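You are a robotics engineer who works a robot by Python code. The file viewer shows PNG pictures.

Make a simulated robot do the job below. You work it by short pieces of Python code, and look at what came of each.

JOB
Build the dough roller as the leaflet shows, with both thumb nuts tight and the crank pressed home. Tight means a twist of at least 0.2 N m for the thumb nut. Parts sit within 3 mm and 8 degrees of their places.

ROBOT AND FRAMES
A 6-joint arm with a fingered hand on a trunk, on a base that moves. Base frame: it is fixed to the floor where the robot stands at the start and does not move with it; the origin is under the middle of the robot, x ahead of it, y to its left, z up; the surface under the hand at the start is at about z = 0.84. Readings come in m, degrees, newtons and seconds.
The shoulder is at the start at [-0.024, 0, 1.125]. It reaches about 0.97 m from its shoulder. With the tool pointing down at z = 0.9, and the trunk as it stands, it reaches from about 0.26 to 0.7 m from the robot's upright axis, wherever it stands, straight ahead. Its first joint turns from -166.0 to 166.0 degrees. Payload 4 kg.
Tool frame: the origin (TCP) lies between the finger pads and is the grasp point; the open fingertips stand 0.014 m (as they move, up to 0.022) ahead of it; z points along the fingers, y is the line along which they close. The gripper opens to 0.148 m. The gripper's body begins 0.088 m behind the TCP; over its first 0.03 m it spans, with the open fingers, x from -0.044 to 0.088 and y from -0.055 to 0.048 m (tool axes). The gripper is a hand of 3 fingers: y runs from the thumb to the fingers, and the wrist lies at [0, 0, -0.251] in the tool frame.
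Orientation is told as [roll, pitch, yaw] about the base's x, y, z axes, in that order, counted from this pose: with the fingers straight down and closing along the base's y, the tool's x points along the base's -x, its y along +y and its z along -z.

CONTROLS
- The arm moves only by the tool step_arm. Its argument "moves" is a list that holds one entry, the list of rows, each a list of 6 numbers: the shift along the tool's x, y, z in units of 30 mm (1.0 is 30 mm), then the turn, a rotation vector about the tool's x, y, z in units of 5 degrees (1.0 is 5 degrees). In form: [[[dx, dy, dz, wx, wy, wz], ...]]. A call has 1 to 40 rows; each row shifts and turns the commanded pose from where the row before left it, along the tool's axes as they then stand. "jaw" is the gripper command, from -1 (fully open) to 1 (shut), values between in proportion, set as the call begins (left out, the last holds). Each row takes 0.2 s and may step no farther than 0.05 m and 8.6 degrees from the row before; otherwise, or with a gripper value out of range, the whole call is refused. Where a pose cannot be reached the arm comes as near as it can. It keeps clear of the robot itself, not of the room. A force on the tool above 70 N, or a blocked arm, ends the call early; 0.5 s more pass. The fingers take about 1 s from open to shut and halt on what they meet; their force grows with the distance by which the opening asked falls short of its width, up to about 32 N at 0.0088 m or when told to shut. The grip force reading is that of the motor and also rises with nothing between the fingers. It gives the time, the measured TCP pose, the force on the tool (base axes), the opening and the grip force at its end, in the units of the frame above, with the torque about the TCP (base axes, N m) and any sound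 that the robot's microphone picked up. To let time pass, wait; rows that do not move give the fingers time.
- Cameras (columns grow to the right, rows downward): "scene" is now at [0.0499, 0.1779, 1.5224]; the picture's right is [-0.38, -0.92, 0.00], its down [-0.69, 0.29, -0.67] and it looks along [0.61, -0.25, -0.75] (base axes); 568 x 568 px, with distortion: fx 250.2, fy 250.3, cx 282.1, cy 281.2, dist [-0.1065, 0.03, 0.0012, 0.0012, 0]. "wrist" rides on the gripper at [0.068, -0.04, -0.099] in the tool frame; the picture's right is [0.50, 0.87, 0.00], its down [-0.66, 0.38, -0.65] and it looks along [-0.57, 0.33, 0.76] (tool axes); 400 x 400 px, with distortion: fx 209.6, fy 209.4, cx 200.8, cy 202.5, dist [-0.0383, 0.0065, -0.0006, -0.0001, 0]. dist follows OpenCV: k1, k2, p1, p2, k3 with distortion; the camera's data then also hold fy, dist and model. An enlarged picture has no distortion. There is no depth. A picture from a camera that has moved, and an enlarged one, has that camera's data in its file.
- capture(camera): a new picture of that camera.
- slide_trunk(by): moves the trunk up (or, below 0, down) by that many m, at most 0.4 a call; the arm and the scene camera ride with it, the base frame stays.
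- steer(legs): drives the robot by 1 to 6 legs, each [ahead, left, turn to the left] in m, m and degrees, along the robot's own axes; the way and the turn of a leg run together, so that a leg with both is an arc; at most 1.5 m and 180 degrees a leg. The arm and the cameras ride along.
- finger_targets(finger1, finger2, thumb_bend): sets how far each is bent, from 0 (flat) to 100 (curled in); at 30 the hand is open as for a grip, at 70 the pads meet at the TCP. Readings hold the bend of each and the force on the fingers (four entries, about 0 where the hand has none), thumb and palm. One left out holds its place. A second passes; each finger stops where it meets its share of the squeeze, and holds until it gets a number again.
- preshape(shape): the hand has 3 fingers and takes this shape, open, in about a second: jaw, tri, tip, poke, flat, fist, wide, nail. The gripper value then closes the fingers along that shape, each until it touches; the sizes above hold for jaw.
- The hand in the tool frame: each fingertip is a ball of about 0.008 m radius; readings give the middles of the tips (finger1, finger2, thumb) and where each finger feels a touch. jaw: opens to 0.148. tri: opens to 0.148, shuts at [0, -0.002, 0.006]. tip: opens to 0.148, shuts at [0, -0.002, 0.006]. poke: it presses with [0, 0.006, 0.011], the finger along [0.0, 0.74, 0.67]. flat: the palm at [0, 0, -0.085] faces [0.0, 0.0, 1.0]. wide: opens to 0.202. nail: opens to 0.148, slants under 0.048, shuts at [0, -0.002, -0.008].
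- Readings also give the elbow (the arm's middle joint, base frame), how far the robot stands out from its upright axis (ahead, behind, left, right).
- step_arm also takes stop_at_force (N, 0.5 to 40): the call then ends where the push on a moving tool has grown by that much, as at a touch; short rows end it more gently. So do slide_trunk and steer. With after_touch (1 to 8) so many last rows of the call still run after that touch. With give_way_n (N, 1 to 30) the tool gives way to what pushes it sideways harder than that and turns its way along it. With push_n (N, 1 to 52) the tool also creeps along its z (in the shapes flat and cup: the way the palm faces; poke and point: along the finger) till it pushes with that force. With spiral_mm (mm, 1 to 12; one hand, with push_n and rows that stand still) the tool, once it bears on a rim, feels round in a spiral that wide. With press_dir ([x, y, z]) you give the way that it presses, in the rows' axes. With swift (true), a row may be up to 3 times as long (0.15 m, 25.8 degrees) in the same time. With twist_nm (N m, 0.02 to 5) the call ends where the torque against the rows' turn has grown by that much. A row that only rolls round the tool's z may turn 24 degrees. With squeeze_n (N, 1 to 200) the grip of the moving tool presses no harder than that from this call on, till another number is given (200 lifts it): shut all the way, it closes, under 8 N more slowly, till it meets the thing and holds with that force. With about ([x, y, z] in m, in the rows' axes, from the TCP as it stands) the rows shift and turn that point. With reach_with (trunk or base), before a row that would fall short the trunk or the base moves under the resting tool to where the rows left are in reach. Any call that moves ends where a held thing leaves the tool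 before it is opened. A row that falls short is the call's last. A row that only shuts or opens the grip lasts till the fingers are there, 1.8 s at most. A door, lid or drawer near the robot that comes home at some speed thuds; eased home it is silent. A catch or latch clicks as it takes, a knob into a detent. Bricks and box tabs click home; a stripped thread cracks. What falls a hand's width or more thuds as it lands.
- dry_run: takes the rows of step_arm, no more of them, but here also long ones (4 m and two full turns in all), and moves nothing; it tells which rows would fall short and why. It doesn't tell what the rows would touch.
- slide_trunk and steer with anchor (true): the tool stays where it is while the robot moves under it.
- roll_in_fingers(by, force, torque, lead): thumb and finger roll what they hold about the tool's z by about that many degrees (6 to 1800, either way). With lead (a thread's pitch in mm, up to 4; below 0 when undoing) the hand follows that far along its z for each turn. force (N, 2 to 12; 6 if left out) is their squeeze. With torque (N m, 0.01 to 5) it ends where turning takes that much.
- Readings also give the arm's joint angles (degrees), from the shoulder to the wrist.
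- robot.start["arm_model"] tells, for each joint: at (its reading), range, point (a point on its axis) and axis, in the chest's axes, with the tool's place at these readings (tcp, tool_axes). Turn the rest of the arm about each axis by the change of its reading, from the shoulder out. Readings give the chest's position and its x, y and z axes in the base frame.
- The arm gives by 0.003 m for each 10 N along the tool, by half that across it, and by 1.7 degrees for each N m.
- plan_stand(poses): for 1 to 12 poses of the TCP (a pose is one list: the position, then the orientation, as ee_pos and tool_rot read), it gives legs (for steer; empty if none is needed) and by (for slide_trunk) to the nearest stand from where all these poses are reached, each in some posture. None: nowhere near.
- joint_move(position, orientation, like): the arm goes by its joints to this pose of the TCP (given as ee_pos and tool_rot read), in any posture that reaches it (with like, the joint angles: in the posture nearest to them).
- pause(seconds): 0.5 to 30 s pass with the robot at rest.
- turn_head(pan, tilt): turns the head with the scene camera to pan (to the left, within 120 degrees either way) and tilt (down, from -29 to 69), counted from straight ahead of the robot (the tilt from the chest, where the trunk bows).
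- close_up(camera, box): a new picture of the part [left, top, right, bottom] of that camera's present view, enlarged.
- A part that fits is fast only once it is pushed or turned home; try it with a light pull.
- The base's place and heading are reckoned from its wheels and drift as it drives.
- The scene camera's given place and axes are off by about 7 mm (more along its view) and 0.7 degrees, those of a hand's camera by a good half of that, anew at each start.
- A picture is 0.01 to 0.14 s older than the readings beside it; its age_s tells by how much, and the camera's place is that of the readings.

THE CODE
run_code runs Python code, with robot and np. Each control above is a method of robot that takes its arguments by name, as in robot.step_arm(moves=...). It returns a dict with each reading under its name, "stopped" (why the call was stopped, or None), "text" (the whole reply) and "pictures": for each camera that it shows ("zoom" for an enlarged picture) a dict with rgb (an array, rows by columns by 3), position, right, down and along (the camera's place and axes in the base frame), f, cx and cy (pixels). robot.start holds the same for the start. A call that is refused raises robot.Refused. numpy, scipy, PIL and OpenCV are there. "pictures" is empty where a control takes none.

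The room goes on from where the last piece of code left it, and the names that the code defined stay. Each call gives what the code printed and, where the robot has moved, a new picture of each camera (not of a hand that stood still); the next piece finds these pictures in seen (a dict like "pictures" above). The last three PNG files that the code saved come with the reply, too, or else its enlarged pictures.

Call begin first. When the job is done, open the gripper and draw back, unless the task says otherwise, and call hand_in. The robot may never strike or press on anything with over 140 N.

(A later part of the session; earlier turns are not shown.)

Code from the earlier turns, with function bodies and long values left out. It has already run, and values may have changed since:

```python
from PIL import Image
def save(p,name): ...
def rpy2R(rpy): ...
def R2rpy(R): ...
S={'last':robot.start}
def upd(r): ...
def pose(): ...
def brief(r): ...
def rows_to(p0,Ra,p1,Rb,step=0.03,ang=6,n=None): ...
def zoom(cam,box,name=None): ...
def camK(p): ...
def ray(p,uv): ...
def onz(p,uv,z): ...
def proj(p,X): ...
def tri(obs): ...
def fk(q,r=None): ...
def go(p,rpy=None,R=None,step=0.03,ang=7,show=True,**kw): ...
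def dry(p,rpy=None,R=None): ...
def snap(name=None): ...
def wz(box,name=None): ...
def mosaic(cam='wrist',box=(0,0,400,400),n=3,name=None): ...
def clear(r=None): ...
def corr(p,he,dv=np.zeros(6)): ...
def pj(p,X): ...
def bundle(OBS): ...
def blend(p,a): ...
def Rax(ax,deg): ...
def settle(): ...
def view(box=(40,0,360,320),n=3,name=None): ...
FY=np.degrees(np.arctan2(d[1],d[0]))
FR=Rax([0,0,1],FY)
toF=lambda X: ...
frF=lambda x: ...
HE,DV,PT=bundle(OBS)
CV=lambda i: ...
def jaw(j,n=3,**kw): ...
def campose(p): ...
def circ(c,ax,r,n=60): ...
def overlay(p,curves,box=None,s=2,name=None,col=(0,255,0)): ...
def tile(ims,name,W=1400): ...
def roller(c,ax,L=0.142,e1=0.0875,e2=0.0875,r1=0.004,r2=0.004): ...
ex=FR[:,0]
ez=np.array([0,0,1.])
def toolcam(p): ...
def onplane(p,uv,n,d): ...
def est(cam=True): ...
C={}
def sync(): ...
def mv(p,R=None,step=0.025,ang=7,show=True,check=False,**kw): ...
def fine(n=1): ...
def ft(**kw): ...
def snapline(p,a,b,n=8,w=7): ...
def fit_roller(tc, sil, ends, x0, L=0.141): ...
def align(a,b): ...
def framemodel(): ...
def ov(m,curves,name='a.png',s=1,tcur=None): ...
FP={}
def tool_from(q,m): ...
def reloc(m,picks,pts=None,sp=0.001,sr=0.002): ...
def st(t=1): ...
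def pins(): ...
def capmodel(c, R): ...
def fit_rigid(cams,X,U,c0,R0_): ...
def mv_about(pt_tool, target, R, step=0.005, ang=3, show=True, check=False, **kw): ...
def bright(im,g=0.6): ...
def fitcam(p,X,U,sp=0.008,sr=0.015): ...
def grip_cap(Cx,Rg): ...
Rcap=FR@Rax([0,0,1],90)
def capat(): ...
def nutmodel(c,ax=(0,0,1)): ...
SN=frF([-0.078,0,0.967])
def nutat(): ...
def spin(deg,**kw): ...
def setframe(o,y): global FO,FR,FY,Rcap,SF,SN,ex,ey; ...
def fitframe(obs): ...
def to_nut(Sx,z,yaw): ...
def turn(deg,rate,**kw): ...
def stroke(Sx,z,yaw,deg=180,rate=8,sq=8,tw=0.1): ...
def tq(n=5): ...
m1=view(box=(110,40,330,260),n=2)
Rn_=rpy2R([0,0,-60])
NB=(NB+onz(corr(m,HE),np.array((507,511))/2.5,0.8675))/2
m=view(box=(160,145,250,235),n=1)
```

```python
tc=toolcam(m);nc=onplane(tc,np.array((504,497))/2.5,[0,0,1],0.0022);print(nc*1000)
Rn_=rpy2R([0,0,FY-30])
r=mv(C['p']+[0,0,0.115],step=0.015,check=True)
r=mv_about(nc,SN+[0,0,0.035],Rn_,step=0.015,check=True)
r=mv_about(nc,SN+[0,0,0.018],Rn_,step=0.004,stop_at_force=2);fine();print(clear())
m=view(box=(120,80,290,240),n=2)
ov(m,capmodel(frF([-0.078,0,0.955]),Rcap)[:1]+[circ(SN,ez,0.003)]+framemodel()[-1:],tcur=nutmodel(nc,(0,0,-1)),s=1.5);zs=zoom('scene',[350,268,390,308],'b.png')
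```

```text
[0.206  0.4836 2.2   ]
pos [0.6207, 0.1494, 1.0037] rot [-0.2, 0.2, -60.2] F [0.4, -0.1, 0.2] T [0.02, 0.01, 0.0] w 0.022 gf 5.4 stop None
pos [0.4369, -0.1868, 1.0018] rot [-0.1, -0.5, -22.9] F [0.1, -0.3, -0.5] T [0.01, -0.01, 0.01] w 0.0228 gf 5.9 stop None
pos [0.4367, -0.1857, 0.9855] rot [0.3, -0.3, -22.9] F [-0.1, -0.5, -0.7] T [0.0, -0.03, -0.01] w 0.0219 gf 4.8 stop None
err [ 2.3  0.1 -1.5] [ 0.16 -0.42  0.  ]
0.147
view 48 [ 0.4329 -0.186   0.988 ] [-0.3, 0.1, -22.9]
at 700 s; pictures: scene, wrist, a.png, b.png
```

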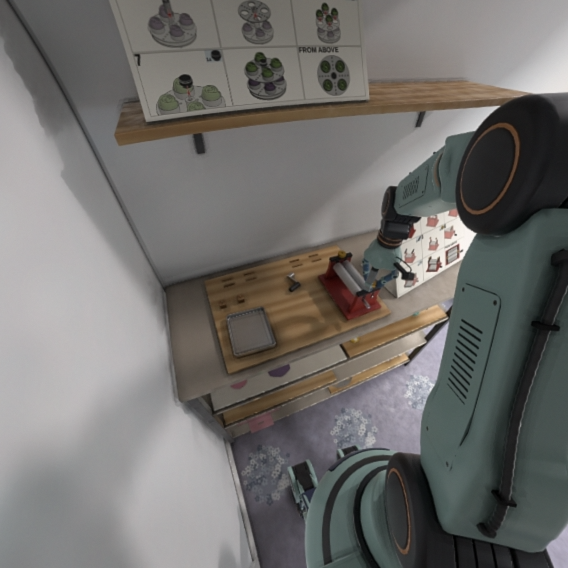

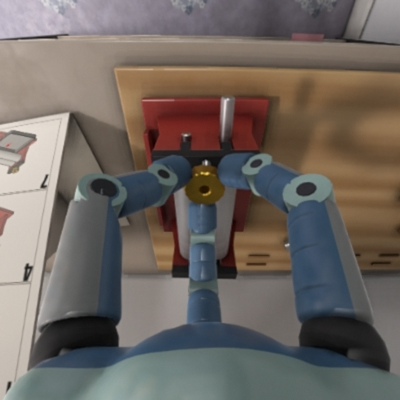

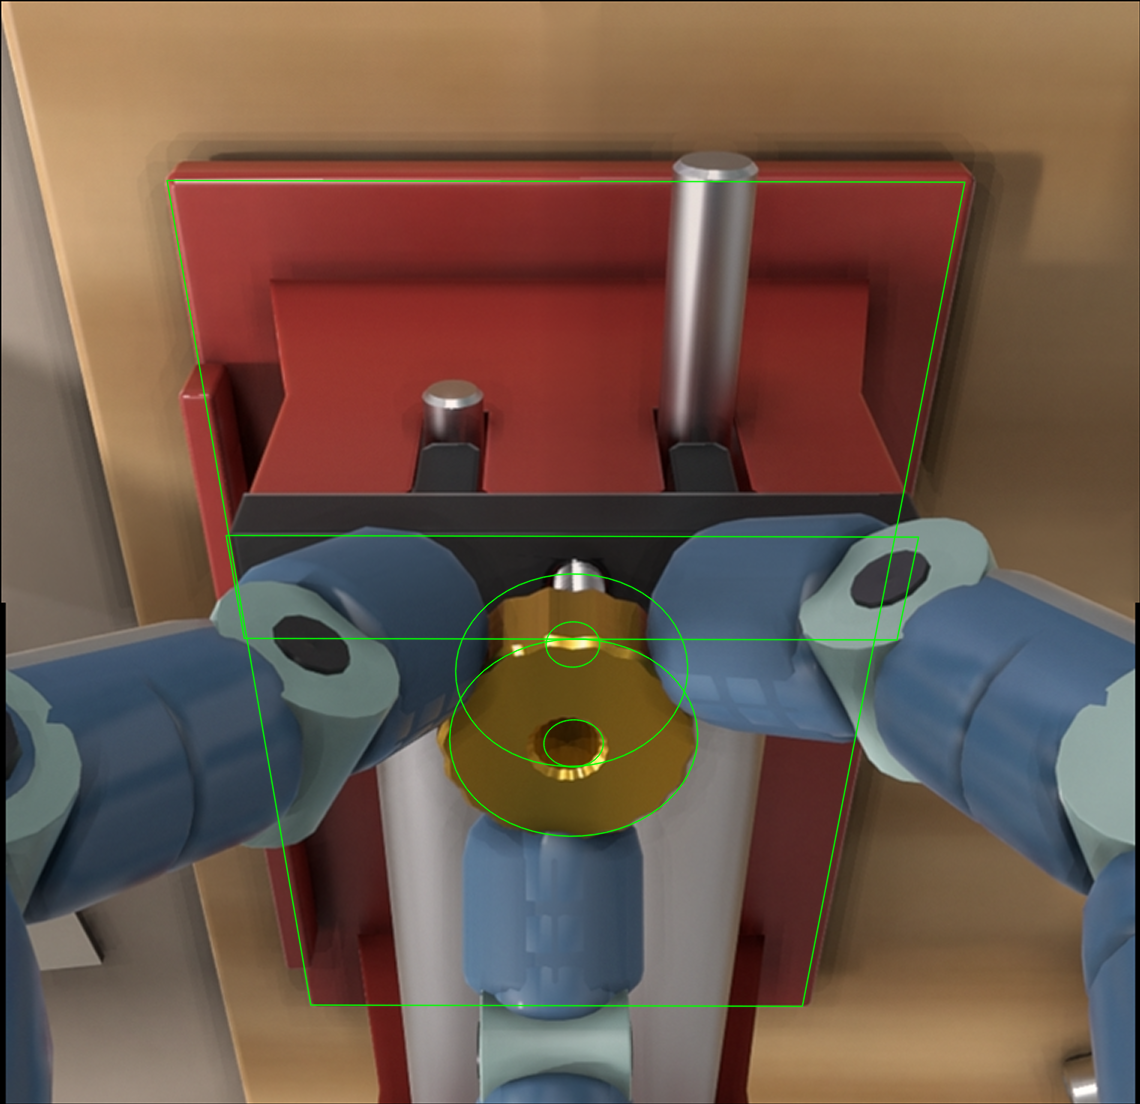

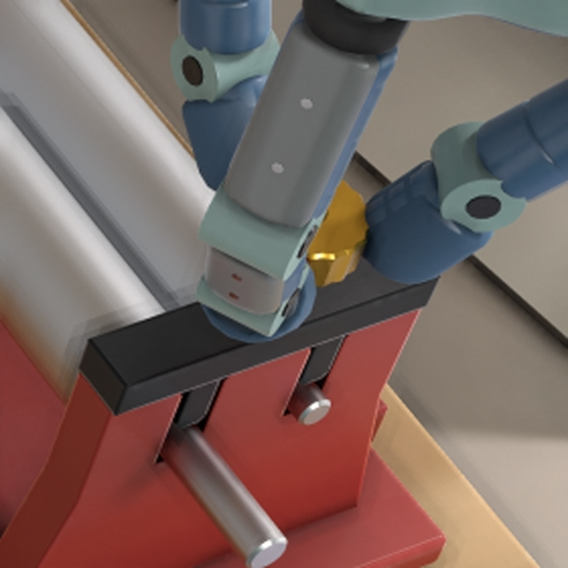

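```python
FP['Ncob']=frF([-0.085,-0.04,0.955])
tp,tR,q=reloc(m,{k:np.array(v)/1.5 for k,v in dict(bNb=(168,181),bNf=(973,181),sNc=(579,584),Ncob=(229,534),bFf=(808,1005)).items()})
nc=onplane(toolcam(m),np.array((569,748))/1.5,[0,0,1],0.0022);print(nc*1000)
x=toF(tp+tR@nc);print('wrist',x*1000);nutat()
r=mv(C['p']+FR@[-0.078-x[0],-x[1],-0.002],step=0.001);settle();nutat()
r=mv(C['p']+[0,0,-0.0105],step=0.001,stop_at_force=3);r=st();nutat()
for i in range(4):
    if r['mean force'][2]>1.2: break
    r=mv(C['p']+[0,0,-0.001],step=0.001,show=False);r=st(0.8);nutat()
zoom('scene',[350,268,390,308],'b.png');zoom('wrist',[160,145,250,235],'a.png');
```

```text
dv [ 0.54 -0.65 -0.43] [ 0.    0.02 -0.06] res [[1.3, -1.3], [-0.9, -0.7], [-1.3, 2.2], [1.0, -0.2], [-0.7, 0.5]]
[-0.5205  0.4332  2.2   ]
wrist [-77.3507  -1.3192 985.3519]
nut [-77.8413  -0.5789 985.872 ]
pos [0.4325, -0.185, 0.9851] rot [-0.3, 0.1, -22.9] F [0.6, 1.2, -0.3] T [0.04, 0.01, 0.0] w 0.0222 gf 5.3 stop None
nut [-78.2162   0.5044 983.4593]
pos [0.4332, -0.1851, 0.9753] rot [-0.2, 0.0, -22.9] F [-0.2, 1.0, 2.4] T [0.01, -0.01, 0.01] w 0.0214 gf 5.9 stop None
F [0.44, 0.96, 1.96] T [0.04, -0.01, 0.0] ff [6.1, 6.0, 0.0, 0.0, 5.8, 0.0] touch [[0.0118, 0.0058, 0.0066], [-0.0108, 0.0073, 0.0054], [-0.0006, -0.0124, 0.0061]] tips [[0.0164, 0.0092, 0.0061], [-0.017, 0.0096, 0.005], [-0.0005, -0.0174, 0.0056]] [64.0, 64.0, 64.0]
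nut [-78.3916   0.6296 972.971 ]
at 704 s; pictures: scene, wrist, b.png, a.png
```

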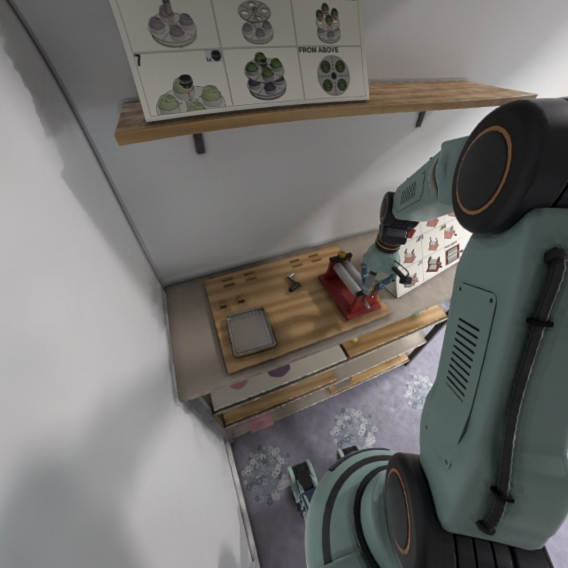

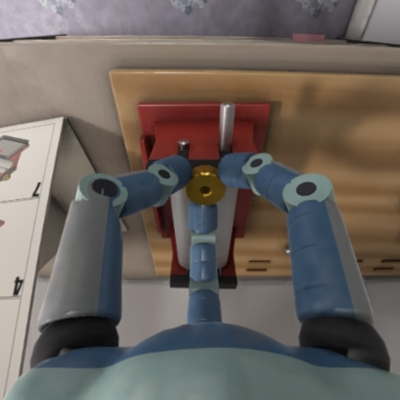

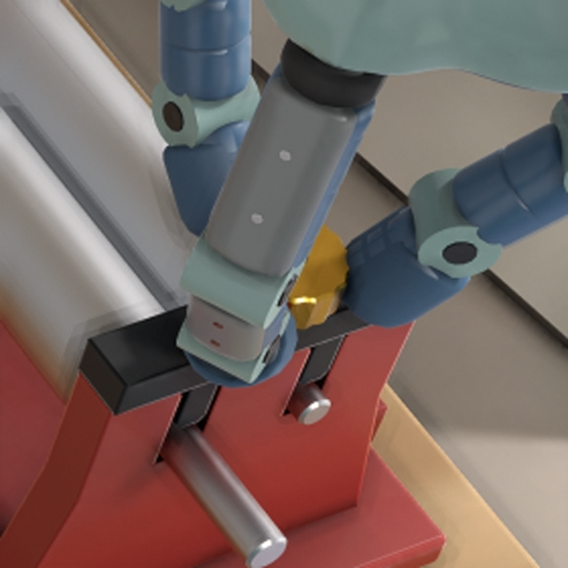

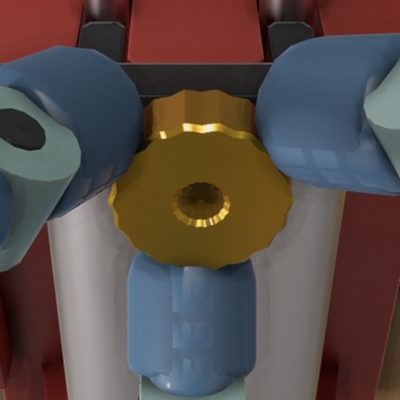

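```python
rows=[[0,0,0.0005/0.03/23,0,0,180/23/5]]*23
r=upd(robot.step_arm(moves=[rows],twist_nm=0.1,about=[float(nc[0]),float(nc[1]),0.0]));brief(r);st();print(toF(est()[0])*1000)
zoom('wrist',[160,145,250,235],'a.png');zoom('scene',[350,268,390,308],'b.png');
```

```text
pos [0.4336, -0.1849, 0.9737] rot [0.0, -0.2, 157.2] F [-0.1, 0.4, 2.1] T [0.03, 0.02, 0.02] w 0.0221 gf 7.9 stop None
F [0.7, 0.72, 2.17] T [0.0, 0.0, 0.01] ff [6.9, 6.3, 0.1, 0.0, 7.5, 0.0] touch [[0.0115, 0.0061, 0.005], [-0.0123, 0.0059, 0.0051], [0.0006, -0.0124, 0.0058]] tips [[0.0158, 0.0083, 0.0055], [-0.0163, 0.0093, 0.0052], [0.0001, -0.0182, 0.0061]] [65.0, 64.0, 64.0]
[-78.1665   0.4841 974.1166]
at 710 s; pictures: scene, wrist, a.png, b.png
```

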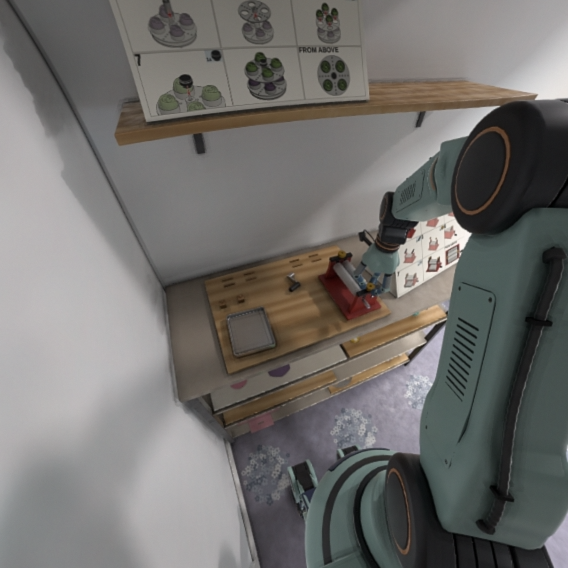

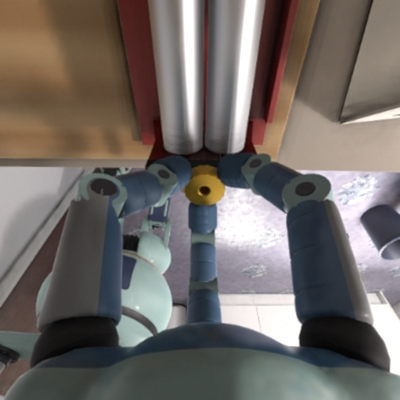

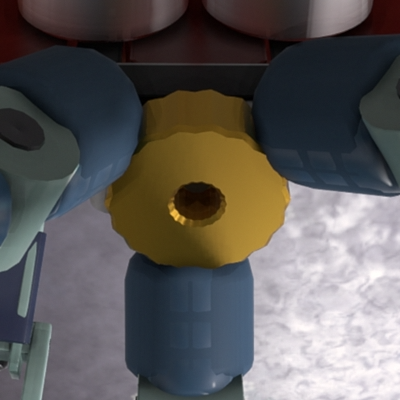

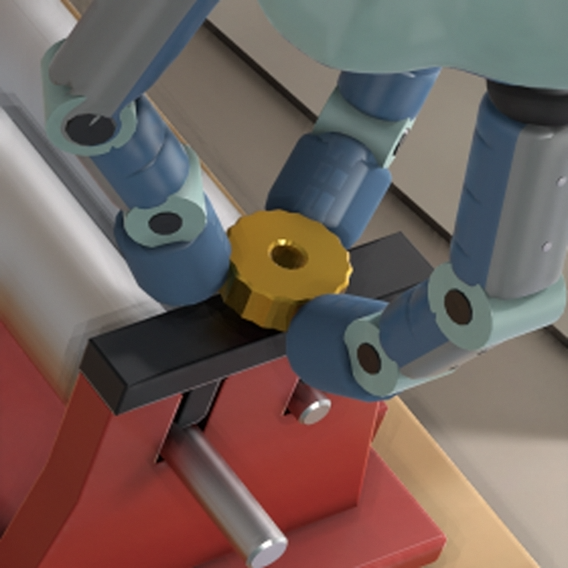

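```python
OFFN=FR@np.array([-0.0002,0.0003,0])
for k in range(4):
    z=max(0.9722,0.974-0.0005*k)
    r,r1=stroke(SN+OFFN,z,FY-30)
    F=np.array(r1['mean force'])
    if r['stopped'] or np.hypot(*F[:2])>8: break
zoom('wrist',[160,145,250,235],'a.png');zoom('scene',[350,268,390,308],'b.png');
```

```text
err [0.3 1.  0.7] [-0.16 -0.38 -0.54]
at nut err [ 0.3 -0.2  0.9]
  again [-0.2 -0.6 -0.9]
F [-0.5, 1.06, 0.06] T [0.07, 0.0, -0.02] ff [5.6, 4.5, 0.0, 0.1, 4.2, 0.0] touch [[0.0119, 0.0075, 0.0056], [-0.0102, 0.0056, 0.0057], [-0.0004, -0.0116, 0.0053]] tips [[0.0168, 0.0096, 0.0063], [-0.0167, 0.0084, 0.0048], [-0.0001, -0.0181, 0.0062]] [64.0, 65.0, 64.0]
turned 180.0 None
F [-0.37, 3.27, -0.1] T [0.04, -0.03, -0.01] ff [5.7, 6.0, 0.0, 0.1, 7.7, 0.1] touch [[0.0111, 0.0063, 0.0063], [-0.011, 0.0056, 0.0047], [0.0001, -0.0139, 0.0065]] tips [[0.0165, 0.009, 0.0056], [-0.0162, 0.0081, 0.0052], [-0.0001, -0.0181, 0.0062]] [65.0, 65.0, 64.0]
err [0.6 1.1 0.2] [-0.22 -0.06 -0.48]
at nut err [-0.  -0.4  0.6]
F [-0.26, 0.71, 0.28] T [-0.02, -0.02, -0.04] ff [6.4, 5.3, 0.1, 0.0, 4.6, 0.0] touch [[0.0125, 0.0074, 0.0057], [-0.011, 0.0077, 0.0063], [0.0002, -0.0108, 0.0062]] tips [[0.0172, 0.0097, 0.0058], [-0.0157, 0.0095, 0.0053], [0.0002, -0.0163, 0.0058]] [64.0, 64.0, 65.0]
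turned 179.5 None
F [0.32, 2.85, -0.26] T [0.04, 0.02, 0.05] ff [6.4, 5.5, 0.1, 0.1, 7.1, 0.0] touch [[0.011, 0.0064, 0.0061], [-0.0117, 0.0056, 0.0063], [-0.0009, -0.0117, 0.0059]] tips [[0.0161, 0.0092, 0.006], [-0.0157, 0.0095, 0.0053], [0.0003, -0.0173, 0.0058]] [64.0, 65.0, 65.0]
err [ 0.4 -0.5  0.2] [ 0.04 -0.17 -0.17]
at nut err [-0.7  0.2  0.4]
F [-1.04, 0.53, -0.07] T [0.02, 0.0, -0.01] ff [5.6, 4.5, 0.0, 0.0, 4.8, 0.1] touch [[0.0124, 0.0069, 0.0061], [-0.0111, 0.007, 0.0065], [-0.0001, -0.0104, 0.0057]] tips [[0.0159, 0.0104, 0.0057], [-0.0164, 0.0089, 0.0054], [-0.0004, -0.0171, 0.0063]] [64.0, 64.0, 65.0]
turned 180.3 None
F [0.52, 3.8, -0.07] T [0.06, 0.01, -0.01] ff [7.0, 6.6, 0.0, 0.0, 9.2, 0.1] touch [[0.0114, 0.0057, 0.0059], [-0.0117, 0.0066, 0.0057], [-0.0001, -0.0119, 0.0058]] tips [[0.016, 0.0077, 0.0059], [-0.0162, 0.0081, 0.0048], [0.0001, -0.0182, 0.0062]] [65.0, 65.0, 65.0]
err [-0.5  1.   0.1] [-0.33 -0.   -0.15]
at nut err [ 0.7 -0.9  0.6]
  again [-0.7  0.4  0.2]
F [-0.61, 0.31, 0.23] T [-0.01, -0.02, 0.02] ff [5.6, 4.3, 0.0, 0.0, 4.8, 0.0] touch [[0.0106, 0.006, 0.0059], [-0.0109, 0.0059, 0.005], [-0.0001, -0.0114, 0.0068]] tips [[0.0161, 0.0096, 0.0063], [-0.0162, 0.0096, 0.0057], [0.0005, -0.0178, 0.0063]] [64.0, 64.0, 64.0]
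turned 179.6 None
F [-0.14, 0.08, 0.06] T [0.03, 0.03, 0.04] ff [5.3, 4.7, 0.1, 0.0, 5.0, 0.0] touch [[0.0108, 0.0061, 0.0063], [-0.0111, 0.0059, 0.0049], [-0.0001, -0.0127, 0.0071]] tips [[0.0164, 0.007, 0.0065], [-0.0162, 0.0096, 0.0057], [0.0005, -0.0178, 0.0063]] [65.0, 64.0, 64.0]
at 789 s; pictures: scene, wrist, a.png, b.png
```

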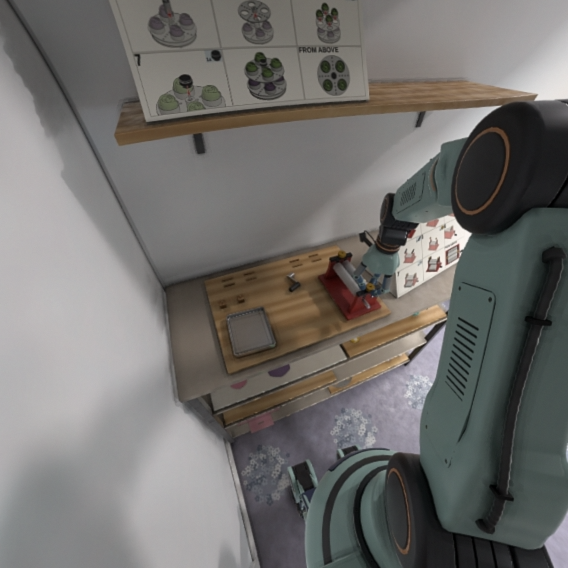

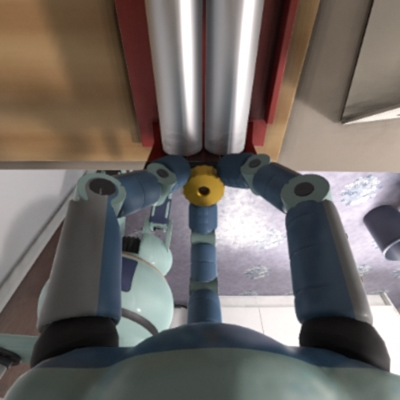

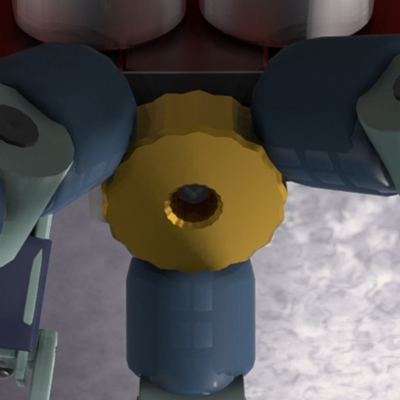

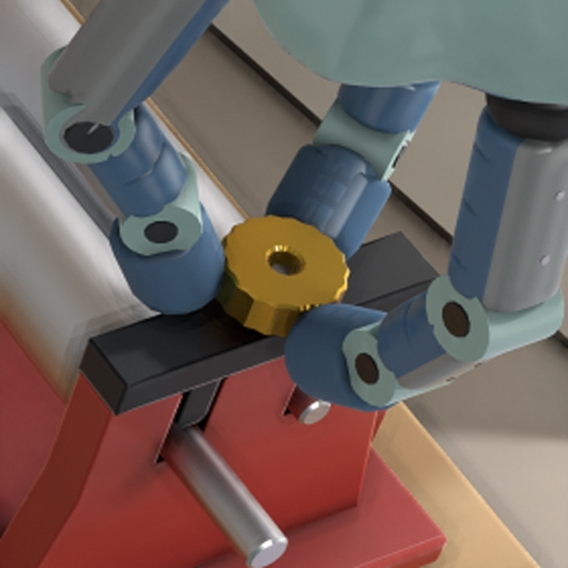

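```python
OFFN=OFFN+np.array([0,0.0005,0])
for k in range(7):
    z=max(0.9717,0.9724-0.0003*k)
    r,r1=stroke(SN+OFFN,z,FY-30)
    F=np.array(r1['mean force'])
    if r['stopped'] or np.hypot(*F[:2])>8: break
print(k)
zoom('wrist',[160,145,250,235],'a.png');zoom('scene',[350,268,390,308],'b.png');
```

```text
err [-1.   0.3 -0.2] [-0.25 -0.14 -0.05]
at nut err [-0.2 -0.7  1.3]
  again [-0.8  0.5 -0.9]
F [-2.18, -0.04, 0.03] T [0.01, 0.08, 0.0] ff [8.0, 7.5, 0.1, 0.0, 7.9, 0.0] touch [[0.0112, 0.0077, 0.0096], [-0.0121, 0.0062, 0.0062], [-0.0016, -0.0152, 0.0091]] tips [[0.0158, 0.0084, 0.0062], [-0.0152, 0.0091, 0.006], [-0.0005, -0.0179, 0.0056]] [65.0, 64.0, 64.0]
turned 18.1 stopped in row 4: the torque grew by the amount asked; the commanded pose is now the measured one
F [-4.39, 0.47, 0.17] T [0.01, 0.11, 0.15] ff [12.4, 8.6, 0.1, 0.1, 5.9, 0.0] touch [[0.0133, 0.0072, 0.0117], [-0.0122, 0.0056, 0.0061], [-0.0005, -0.0122, 0.0063]] tips [[0.0172, 0.0058, 0.0059], [-0.0164, 0.0094, 0.0066], [-0.0005, -0.0175, 0.006]] [65.0, 64.0, 64.0]
0
at 806 s; pictures: scene, wrist, a.png, b.png
```

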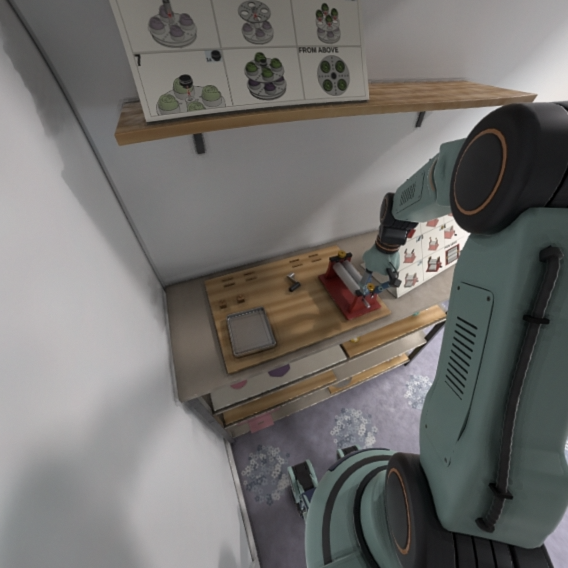

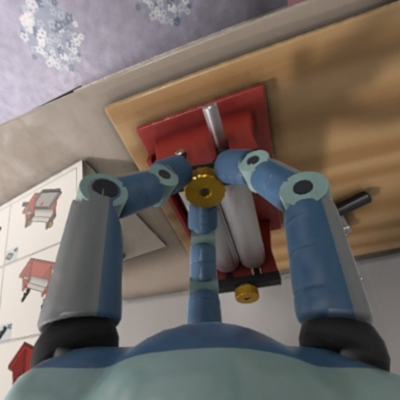

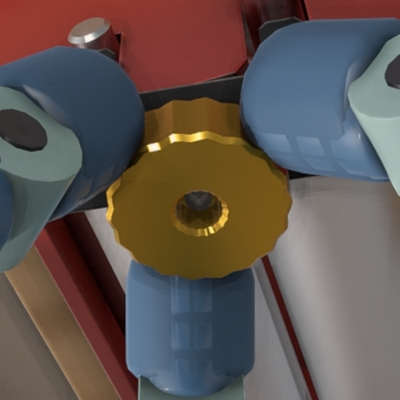

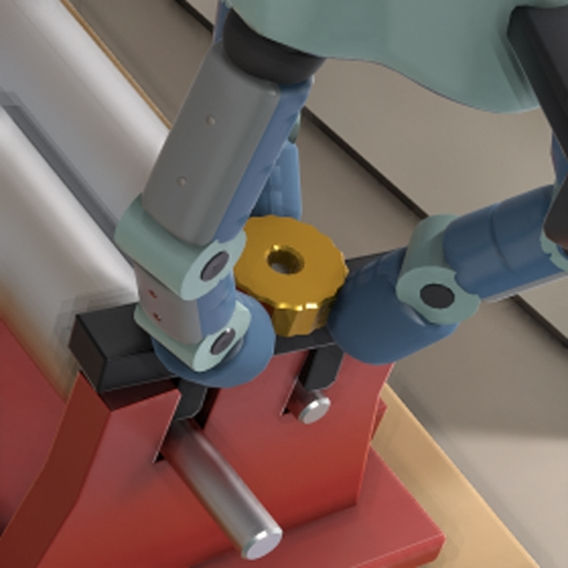

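```python
r=turn(-16,4);st(0.5)
r=jaw(0.55,n=5);sync();r=mv(C['p']+[0,0,0.02],step=0.004)
zoom('scene',[350,268,390,308],'a.png')
Rs=rpy2R([0,0,FY-90])
r=jaw(0.27,n=6);r=mv(frF([-0.072,0,0.995]),Rs,check=True);fine()
m=view(box=(110,60,310,260),n=2);ov(m,framemodel()[-1:]+capmodel(frF([-0.078,0,0.955]),Rcap)[:2],name='b.png',s=1.5);
zoom('scene',[350,268,390,308],'c.png');
```

```text
turned -15.8 None
F [-7.55, -0.89, -0.33] T [-0.01, 0.08, 0.01] ff [8.1, 7.8, 0.0, 0.1, 8.5, 0.0] touch [[0.0107, 0.0083, 0.0087], [-0.0131, 0.0064, 0.0058], [-0.0017, -0.0143, 0.0083]] tips [[0.0149, 0.0091, 0.0069], [-0.0182, 0.0079, 0.0062], [-0.0005, -0.0175, 0.006]] [65.0, 64.0, 65.0]
pos [0.4342, -0.1852, 0.9899] rot [0.3, 1.0, -25.3] F [-0.4, -0.2, -0.8] T [0.0, 0.02, -0.01] w 0.033 gf 0.0 stop None
pos [0.4407, -0.1859, 0.9961] rot [0.1, -0.1, -83.1] F [0.8, 0.2, 0.5] T [-0.01, 0.01, -0.02] w 0.0532 gf 0.1 stop None
err [ 1.5 -0.4  0.6] [-0.07 -0.11  0.02]
view 49 [ 0.4408 -0.1833  0.9941] [0.1, -0.1, -83.0]
at 817 s; pictures: scene, wrist, a.png, b.png, c.png
```

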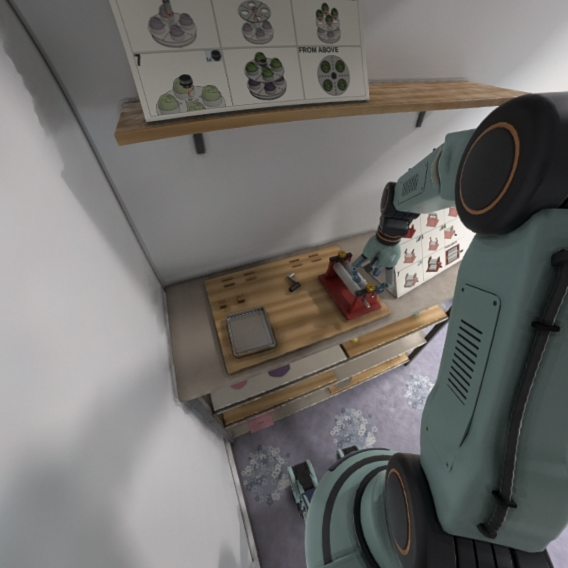

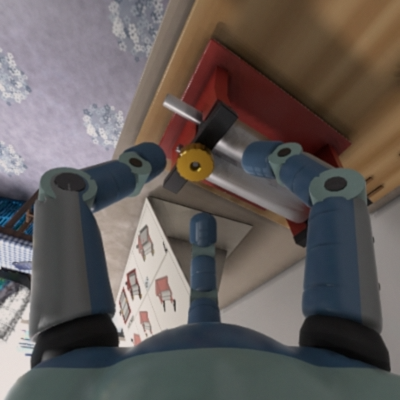

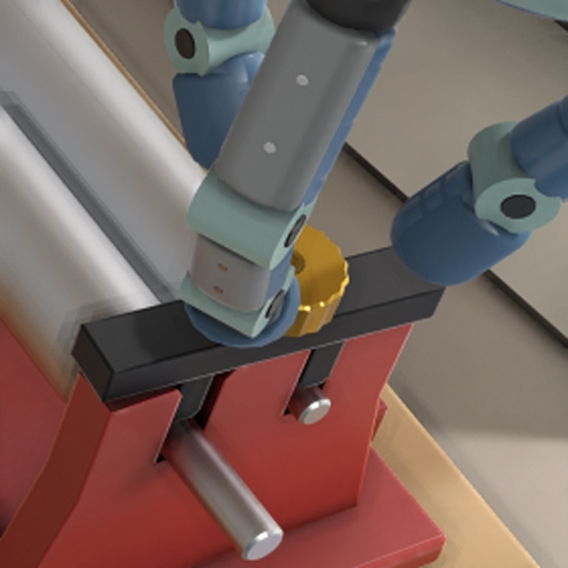

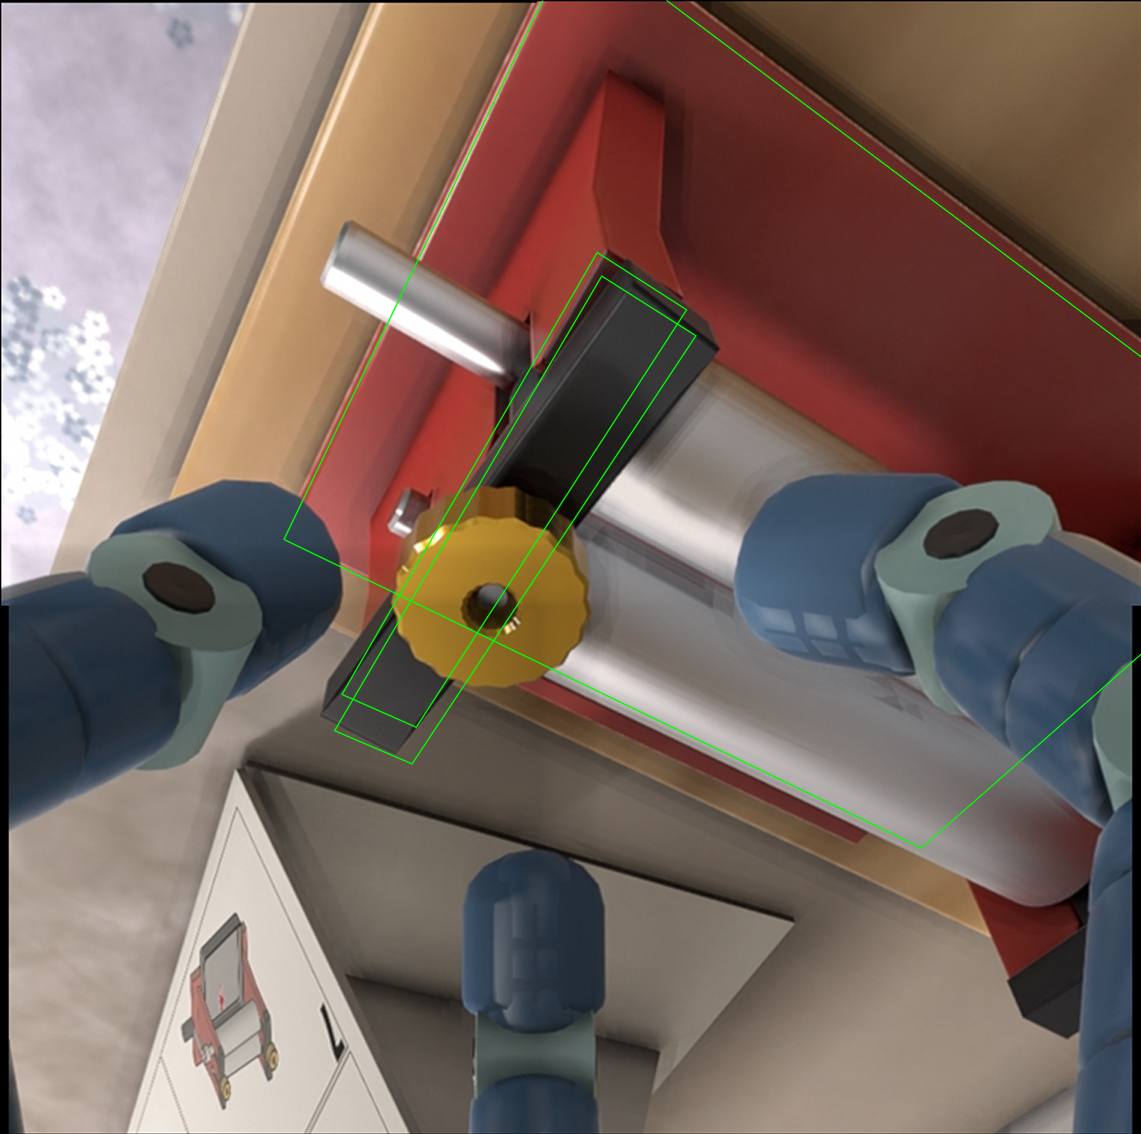

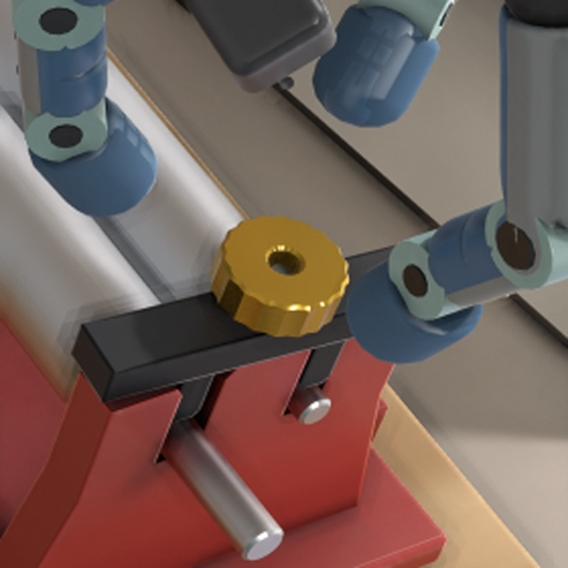

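```python
Rs=rpy2R([0,0,FY-89])
r=mv(frF([-0.072,0,0.958]),Rs,step=0.004,stop_at_force=2);st(0.5);print(toF(est()[0])*1000)
r=mv(C['p']-ex*0.012,Rs,step=0.001,stop_at_force=2);st(0.5);print(toF(est()[0])*1000)
zoom('scene',[350,268,390,308],'b.png');zoom('wrist',[140,110,290,260],'a.png');
```

```text
pos [0.4401, -0.1842, 0.9571] rot [0.0, 0.1, -82.0] F [-0.3, 1.1, 0.1] T [-0.01, 0.01, 0.0] w 0.0532 gf 0.0 stop None
F [0.06, 0.27, -0.01] T [-0.02, 0.0, -0.03] ff [0.0, 0.0, 0.0, 0.0, 0.0, 0.1] touch None tips [[0.0296, 0.017, 0.0068], [-0.0301, 0.0171, 0.0063], [-0.0004, -0.0352, 0.0057]] [55.0, 55.0, 55.0]
[-71.8982   0.6528 957.4531]
pos [0.4287, -0.1856, 0.9567] rot [0.0, 0.1, -82.0] F [1.4, 0.3, -0.1] T [0.01, -0.01, -0.01] w 0.0536 gf 0.0 stop None
F [1.1, 0.17, 0.09] T [-0.01, 0.0, -0.01] ff [0.6, 0.7, 0.1, 0.0, 0.0, 0.0] touch [[0.0315, 0.0114, 0.0059], [-0.0301, 0.0111, 0.0072], None] tips [[0.0307, 0.0183, 0.0053], [-0.0296, 0.0184, 0.0063], [-0.0004, -0.0352, 0.0057]] [55.0, 55.0, 55.0]
[-82.1106   0.1318 956.73  ]
at 823 s; pictures: scene, wrist, b.png, a.png
```

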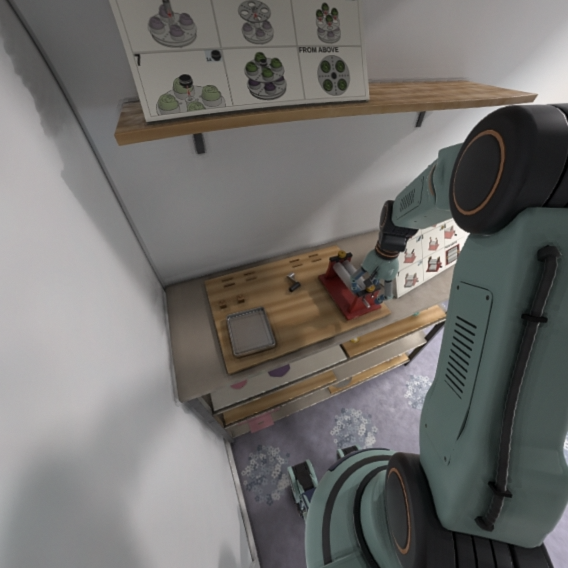

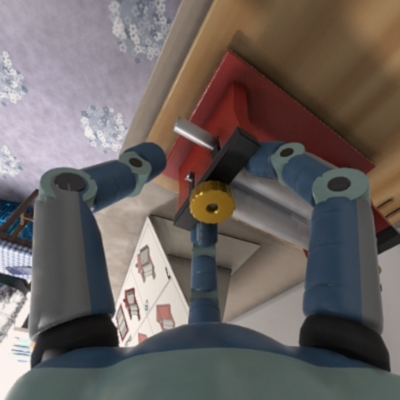

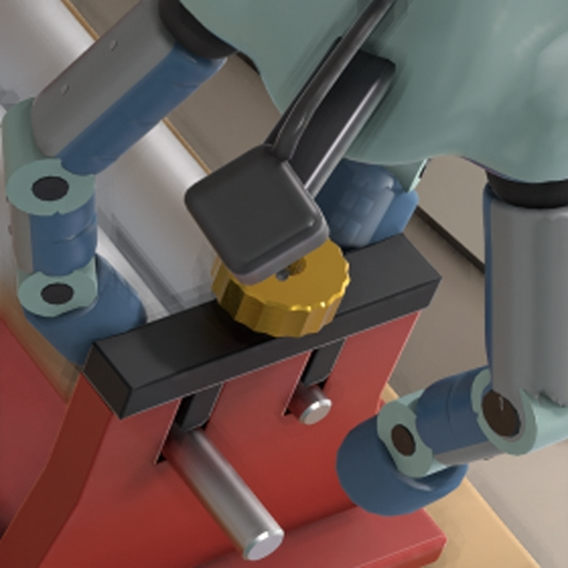

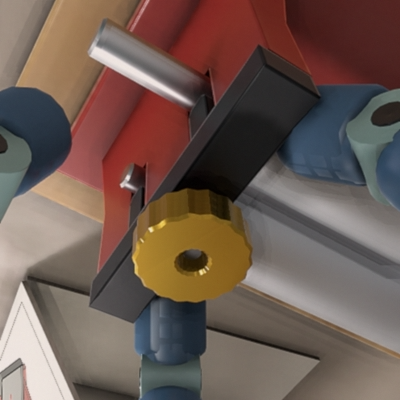

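```python
r=mv(C['p']+ex*0.008,step=0.003,show=False);r=mv(C['p']+[0,0,0.027],step=0.006,show=False)
OFFN=FR@np.array([-0.0004,0.0007,0])
for k in range(5):
    r,r1=stroke(SN+OFFN,0.9737,FY-30)
    F=np.array(r1['mean force'])
    if r['stopped'] or np.hypot(*F[:2])>8: break
print(k)
zoom('wrist',[160,145,250,235],'a.png');zoom('scene',[350,268,390,308],'b.png');
```

```text
err [-0.2  0.   0.9] [-0.08 -0.01  0.11]
at nut err [1.  0.4 0.4]
  again [-0.4 -1.1  0.8]
F [-0.63, 0.78, -0.23] T [-0.01, 0.03, -0.02] ff [8.3, 7.9, 0.1, 0.0, 7.0, 0.0] touch [[0.0118, 0.0074, 0.0051], [-0.0127, 0.008, 0.0058], [-0.0002, -0.0113, 0.0053]] tips [[0.0163, 0.0087, 0.0058], [-0.0174, 0.0105, 0.0056], [-0.0003, -0.0155, 0.0056]] [64.0, 64.0, 65.0]
turned 180.1 None
F [3.59, 3.8, 0.14] T [0.01, -0.02, 0.01] ff [6.6, 6.0, 0.0, 0.0, 9.7, 0.0] touch [[0.0109, 0.0053, 0.0058], [-0.0106, 0.0063, 0.0056], [-0.0003, -0.0129, 0.0061]] tips [[0.0163, 0.0087, 0.0058], [-0.0169, 0.0075, 0.005], [0.0003, -0.0181, 0.0058]] [65.0, 65.0, 65.0]
err [-1.4 -1.1 -0.2] [ 0.38  0.33 -0.21]
at nut err [ 0.7 -0.4  0.2]
F [-0.44, 0.96, 0.01] T [-0.01, 0.01, -0.04] ff [5.6, 5.1, 0.0, 0.1, 4.3, 0.0] touch [[0.0117, 0.0064, 0.0058], [-0.0112, 0.0071, 0.0057], [-0.0015, -0.0118, 0.0065]] tips [[0.0159, 0.01, 0.0059], [-0.0158, 0.0089, 0.0058], [0.0003, -0.0183, 0.006]] [64.0, 64.0, 64.0]
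turned 179.9 None
F [0.56, 1.74, 0.21] T [0.05, 0.02, 0.03] ff [4.3, 4.3, 0.1, 0.1, 4.9, 0.0] touch [[0.0111, 0.0064, 0.0058], [-0.0117, 0.0055, 0.0066], [0.0005, -0.0121, 0.0064]] tips [[0.0163, 0.0079, 0.0067], [-0.017, 0.0098, 0.006], [0.0003, -0.0183, 0.006]] [64.0, 64.0, 64.0]
err [-1.9  0.1 -0.2] [-0.22  0.28 -0.27]
at nut err [ 1.4 -1.1  1. ]
  again [-0.9  0.9 -0.6]
F [0.0, -0.55, -0.14] T [-0.02, -0.05, -0.03] ff [5.1, 5.6, 0.1, 0.0, 6.2, 0.0] touch [[0.0101, 0.0059, 0.0061], [-0.0116, 0.0071, 0.0061], [0.0003, -0.0118, 0.0056]] tips [[0.0147, 0.0085, 0.0058], [-0.0163, 0.0103, 0.0052], [0.0001, -0.0185, 0.0062]] [65.0, 64.0, 65.0]
turned 180.1 None
F [3.26, -0.41, -0.08] T [-0.01, -0.04, 0.11] ff [8.4, 7.1, 0.1, 0.0, 8.5, 0.0] touch [[0.0115, 0.0064, 0.006], [-0.0115, 0.0052, 0.006], [-0.0001, -0.0126, 0.0052]] tips [[0.0159, 0.0073, 0.0065], [-0.0156, 0.0085, 0.0047], [0.0001, -0.0185, 0.0062]] [65.0, 64.0, 65.0]
err [-0.5  0.6 -0.5] [ 0.04  0.07 -0.04]
at nut err [ 0.5 -0.6  0.4]
F [-0.59, 0.74, -0.03] T [0.01, 0.0, 0.0] ff [5.6, 4.3, 0.1, 0.1, 4.7, 0.0] touch [[0.0105, 0.0058, 0.0056], [-0.0107, 0.0061, 0.005], [0.001, -0.0102, 0.005]] tips [[0.0159, 0.0087, 0.0058], [-0.0172, 0.0106, 0.0041], [-0.0004, -0.0178, 0.0051]] [64.0, 64.0, 64.0]
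turned 34.7 stopped in row 5: the torque grew by the amount asked; the commanded pose is now the measured one
F [-0.57, 0.11, 0.31] T [-0.02, 0.01, 0.09] ff [8.3, 7.6, 0.1, 0.1, 7.3, 0.0] touch [[0.012, 0.006, 0.0062], [-0.0107, 0.0069, 0.0049], [0.0016, -0.0121, 0.0063]] tips [[0.017, 0.0073, 0.0059], [-0.0155, 0.0099, 0.0053], [-0.0007, -0.0176, 0.0059]] [64.0, 65.0, 64.0]
3
at 898 s; pictures: scene, wrist, a.png, b.png
```

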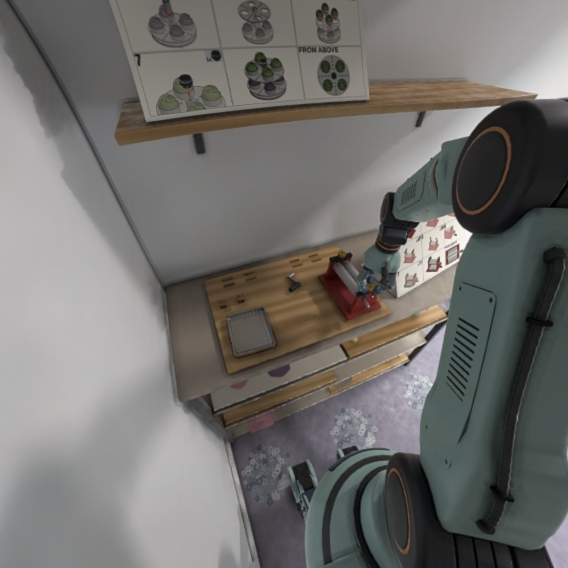

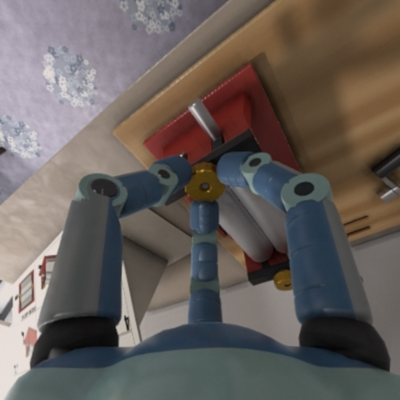

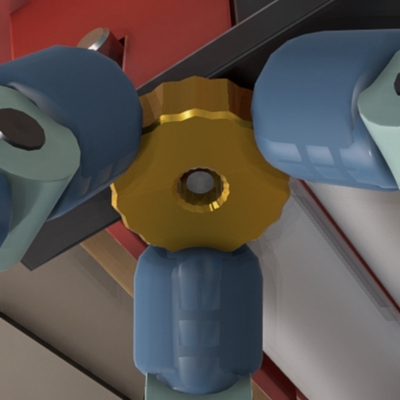

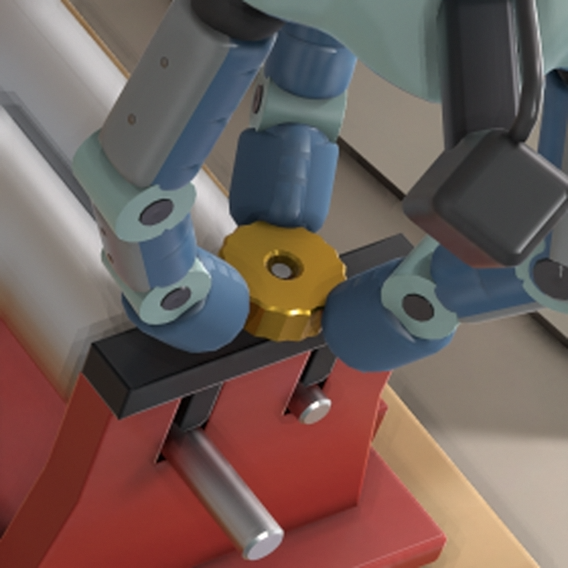

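```python
r=jaw(1,n=6,squeeze_n=20);t=tq();print(r['touch'])
for i in range(14):
    r=turn(6,2,twist_nm=0.15);t=tq(3)
    if 'sound' in r: print(r['sound'])
    if t>0.30: break
t=tq(6);print(S['last']['touch'])
zoom('wrist',[160,145,250,235],'a.png');zoom('scene',[350,268,390,308],'b.png');
```

```text
T [0.016 0.022 0.15 ] F [-1.8  0.6  0.2] ff [18.0, 17.8, 0.0, 0.1, 17.8, 0.0] j6 -57.8
[[0.0108, 0.0067, 0.0061], [-0.0123, 0.0051, 0.005], [0.0007, -0.0119, 0.0057]]
turned 6.1 None
T [0.013 0.01  0.14 ] F [-0.6  0.  -0. ] ff [17.8, 18.8, 0.1, 0.0, 17.6, 0.0] j6 -51.7
turned 5.5 None
T [ 0.013 -0.013  0.163] F [-1.2  0.  -0.2] ff [18.9, 18.2, 0.1, 0.0, 18.3, 0.0] j6 -46.0
turned 5.7 None
T [0.02  0.043 0.2  ] F [-3.9  0.9  0.1] ff [18.6, 18.1, 0.0, 0.0, 20.1, 0.1] j6 -40.3
turned 6.9 None
T [ 0.03  -0.01   0.207] F [-3.1  1.3  0.1] ff [18.7, 18.1, 0.0, 0.0, 19.3, 0.1] j6 -33.4
turned 5.7 None
T [ 0.037 -0.02   0.203] F [-2.9  0.8  0.2] ff [19.1, 18.3, 0.1, 0.1, 19.5, 0.1] j6 -27.7
turned 5.6 None
T [0.013 0.013 0.263] F [-2.5  2.5 -0. ] ff [19.5, 17.9, 0.0, 0.1, 20.0, 0.1] j6 -22.1
turned 6.1 None
T [0.007 0.003 0.247] F [-3.   0.7 -0.1] ff [18.7, 19.0, 0.0, 0.0, 20.6, 0.0] j6 -16.1
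turned 6.0 None
T [ 0.037 -0.047  0.127] F [-4.6  0.5 -0.1] ff [22.7, 18.2, 0.0, 0.0, 14.5, 0.0] j6 -9.8
turned 6.0 None
T [ 0.04  -0.007  0.007] F [-5.7  1.4 -0.2] ff [23.8, 18.6, 0.0, 0.2, 12.3, 0.0] j6 -3.8
turned 6.3 None
T [-0.037  0.01   0.07 ] F [-5.   1.4  0. ] ff [22.8, 21.1, 0.0, 0.1, 9.3, 0.1] j6 2.6
turned 5.8 None
T [-0.01   0.037  0.13 ] F [-4.8  4.   0.2] ff [24.0, 20.9, 0.0, 0.0, 10.3, 0.0] j6 8.4
turned 5.8 None
T [-0.017  0.013  0.093] F [-4.5 -6.1  1.7] ff [0.1, 14.5, 0.0, 0.1, 18.8, 0.0] j6 14.1
turned 6.4 None
T [-0.063  0.043  0.033] F [-8.  -8.2  1.1] ff [17.5, 16.3, 0.1, 0.0, 16.6, 0.0] j6 20.6
turned 6.1 None
T [0.013 0.207 0.13 ] F [-12.3  -4.4  10.5] ff [0.0, 19.9, 0.1, 0.0, 30.2, 0.0] j6 26.8
T [0.    0.212 0.127] F [-12.5  -4.3  10.5] ff [0.1, 19.8, 0.0, 0.0, 29.6, 0.0] j6 26.8
[None, [-0.0064, 0.0038, 0.008], [0.0032, -0.0103, 0.009]]
at 940 s; pictures: scene, wrist, a.png, b.png
```

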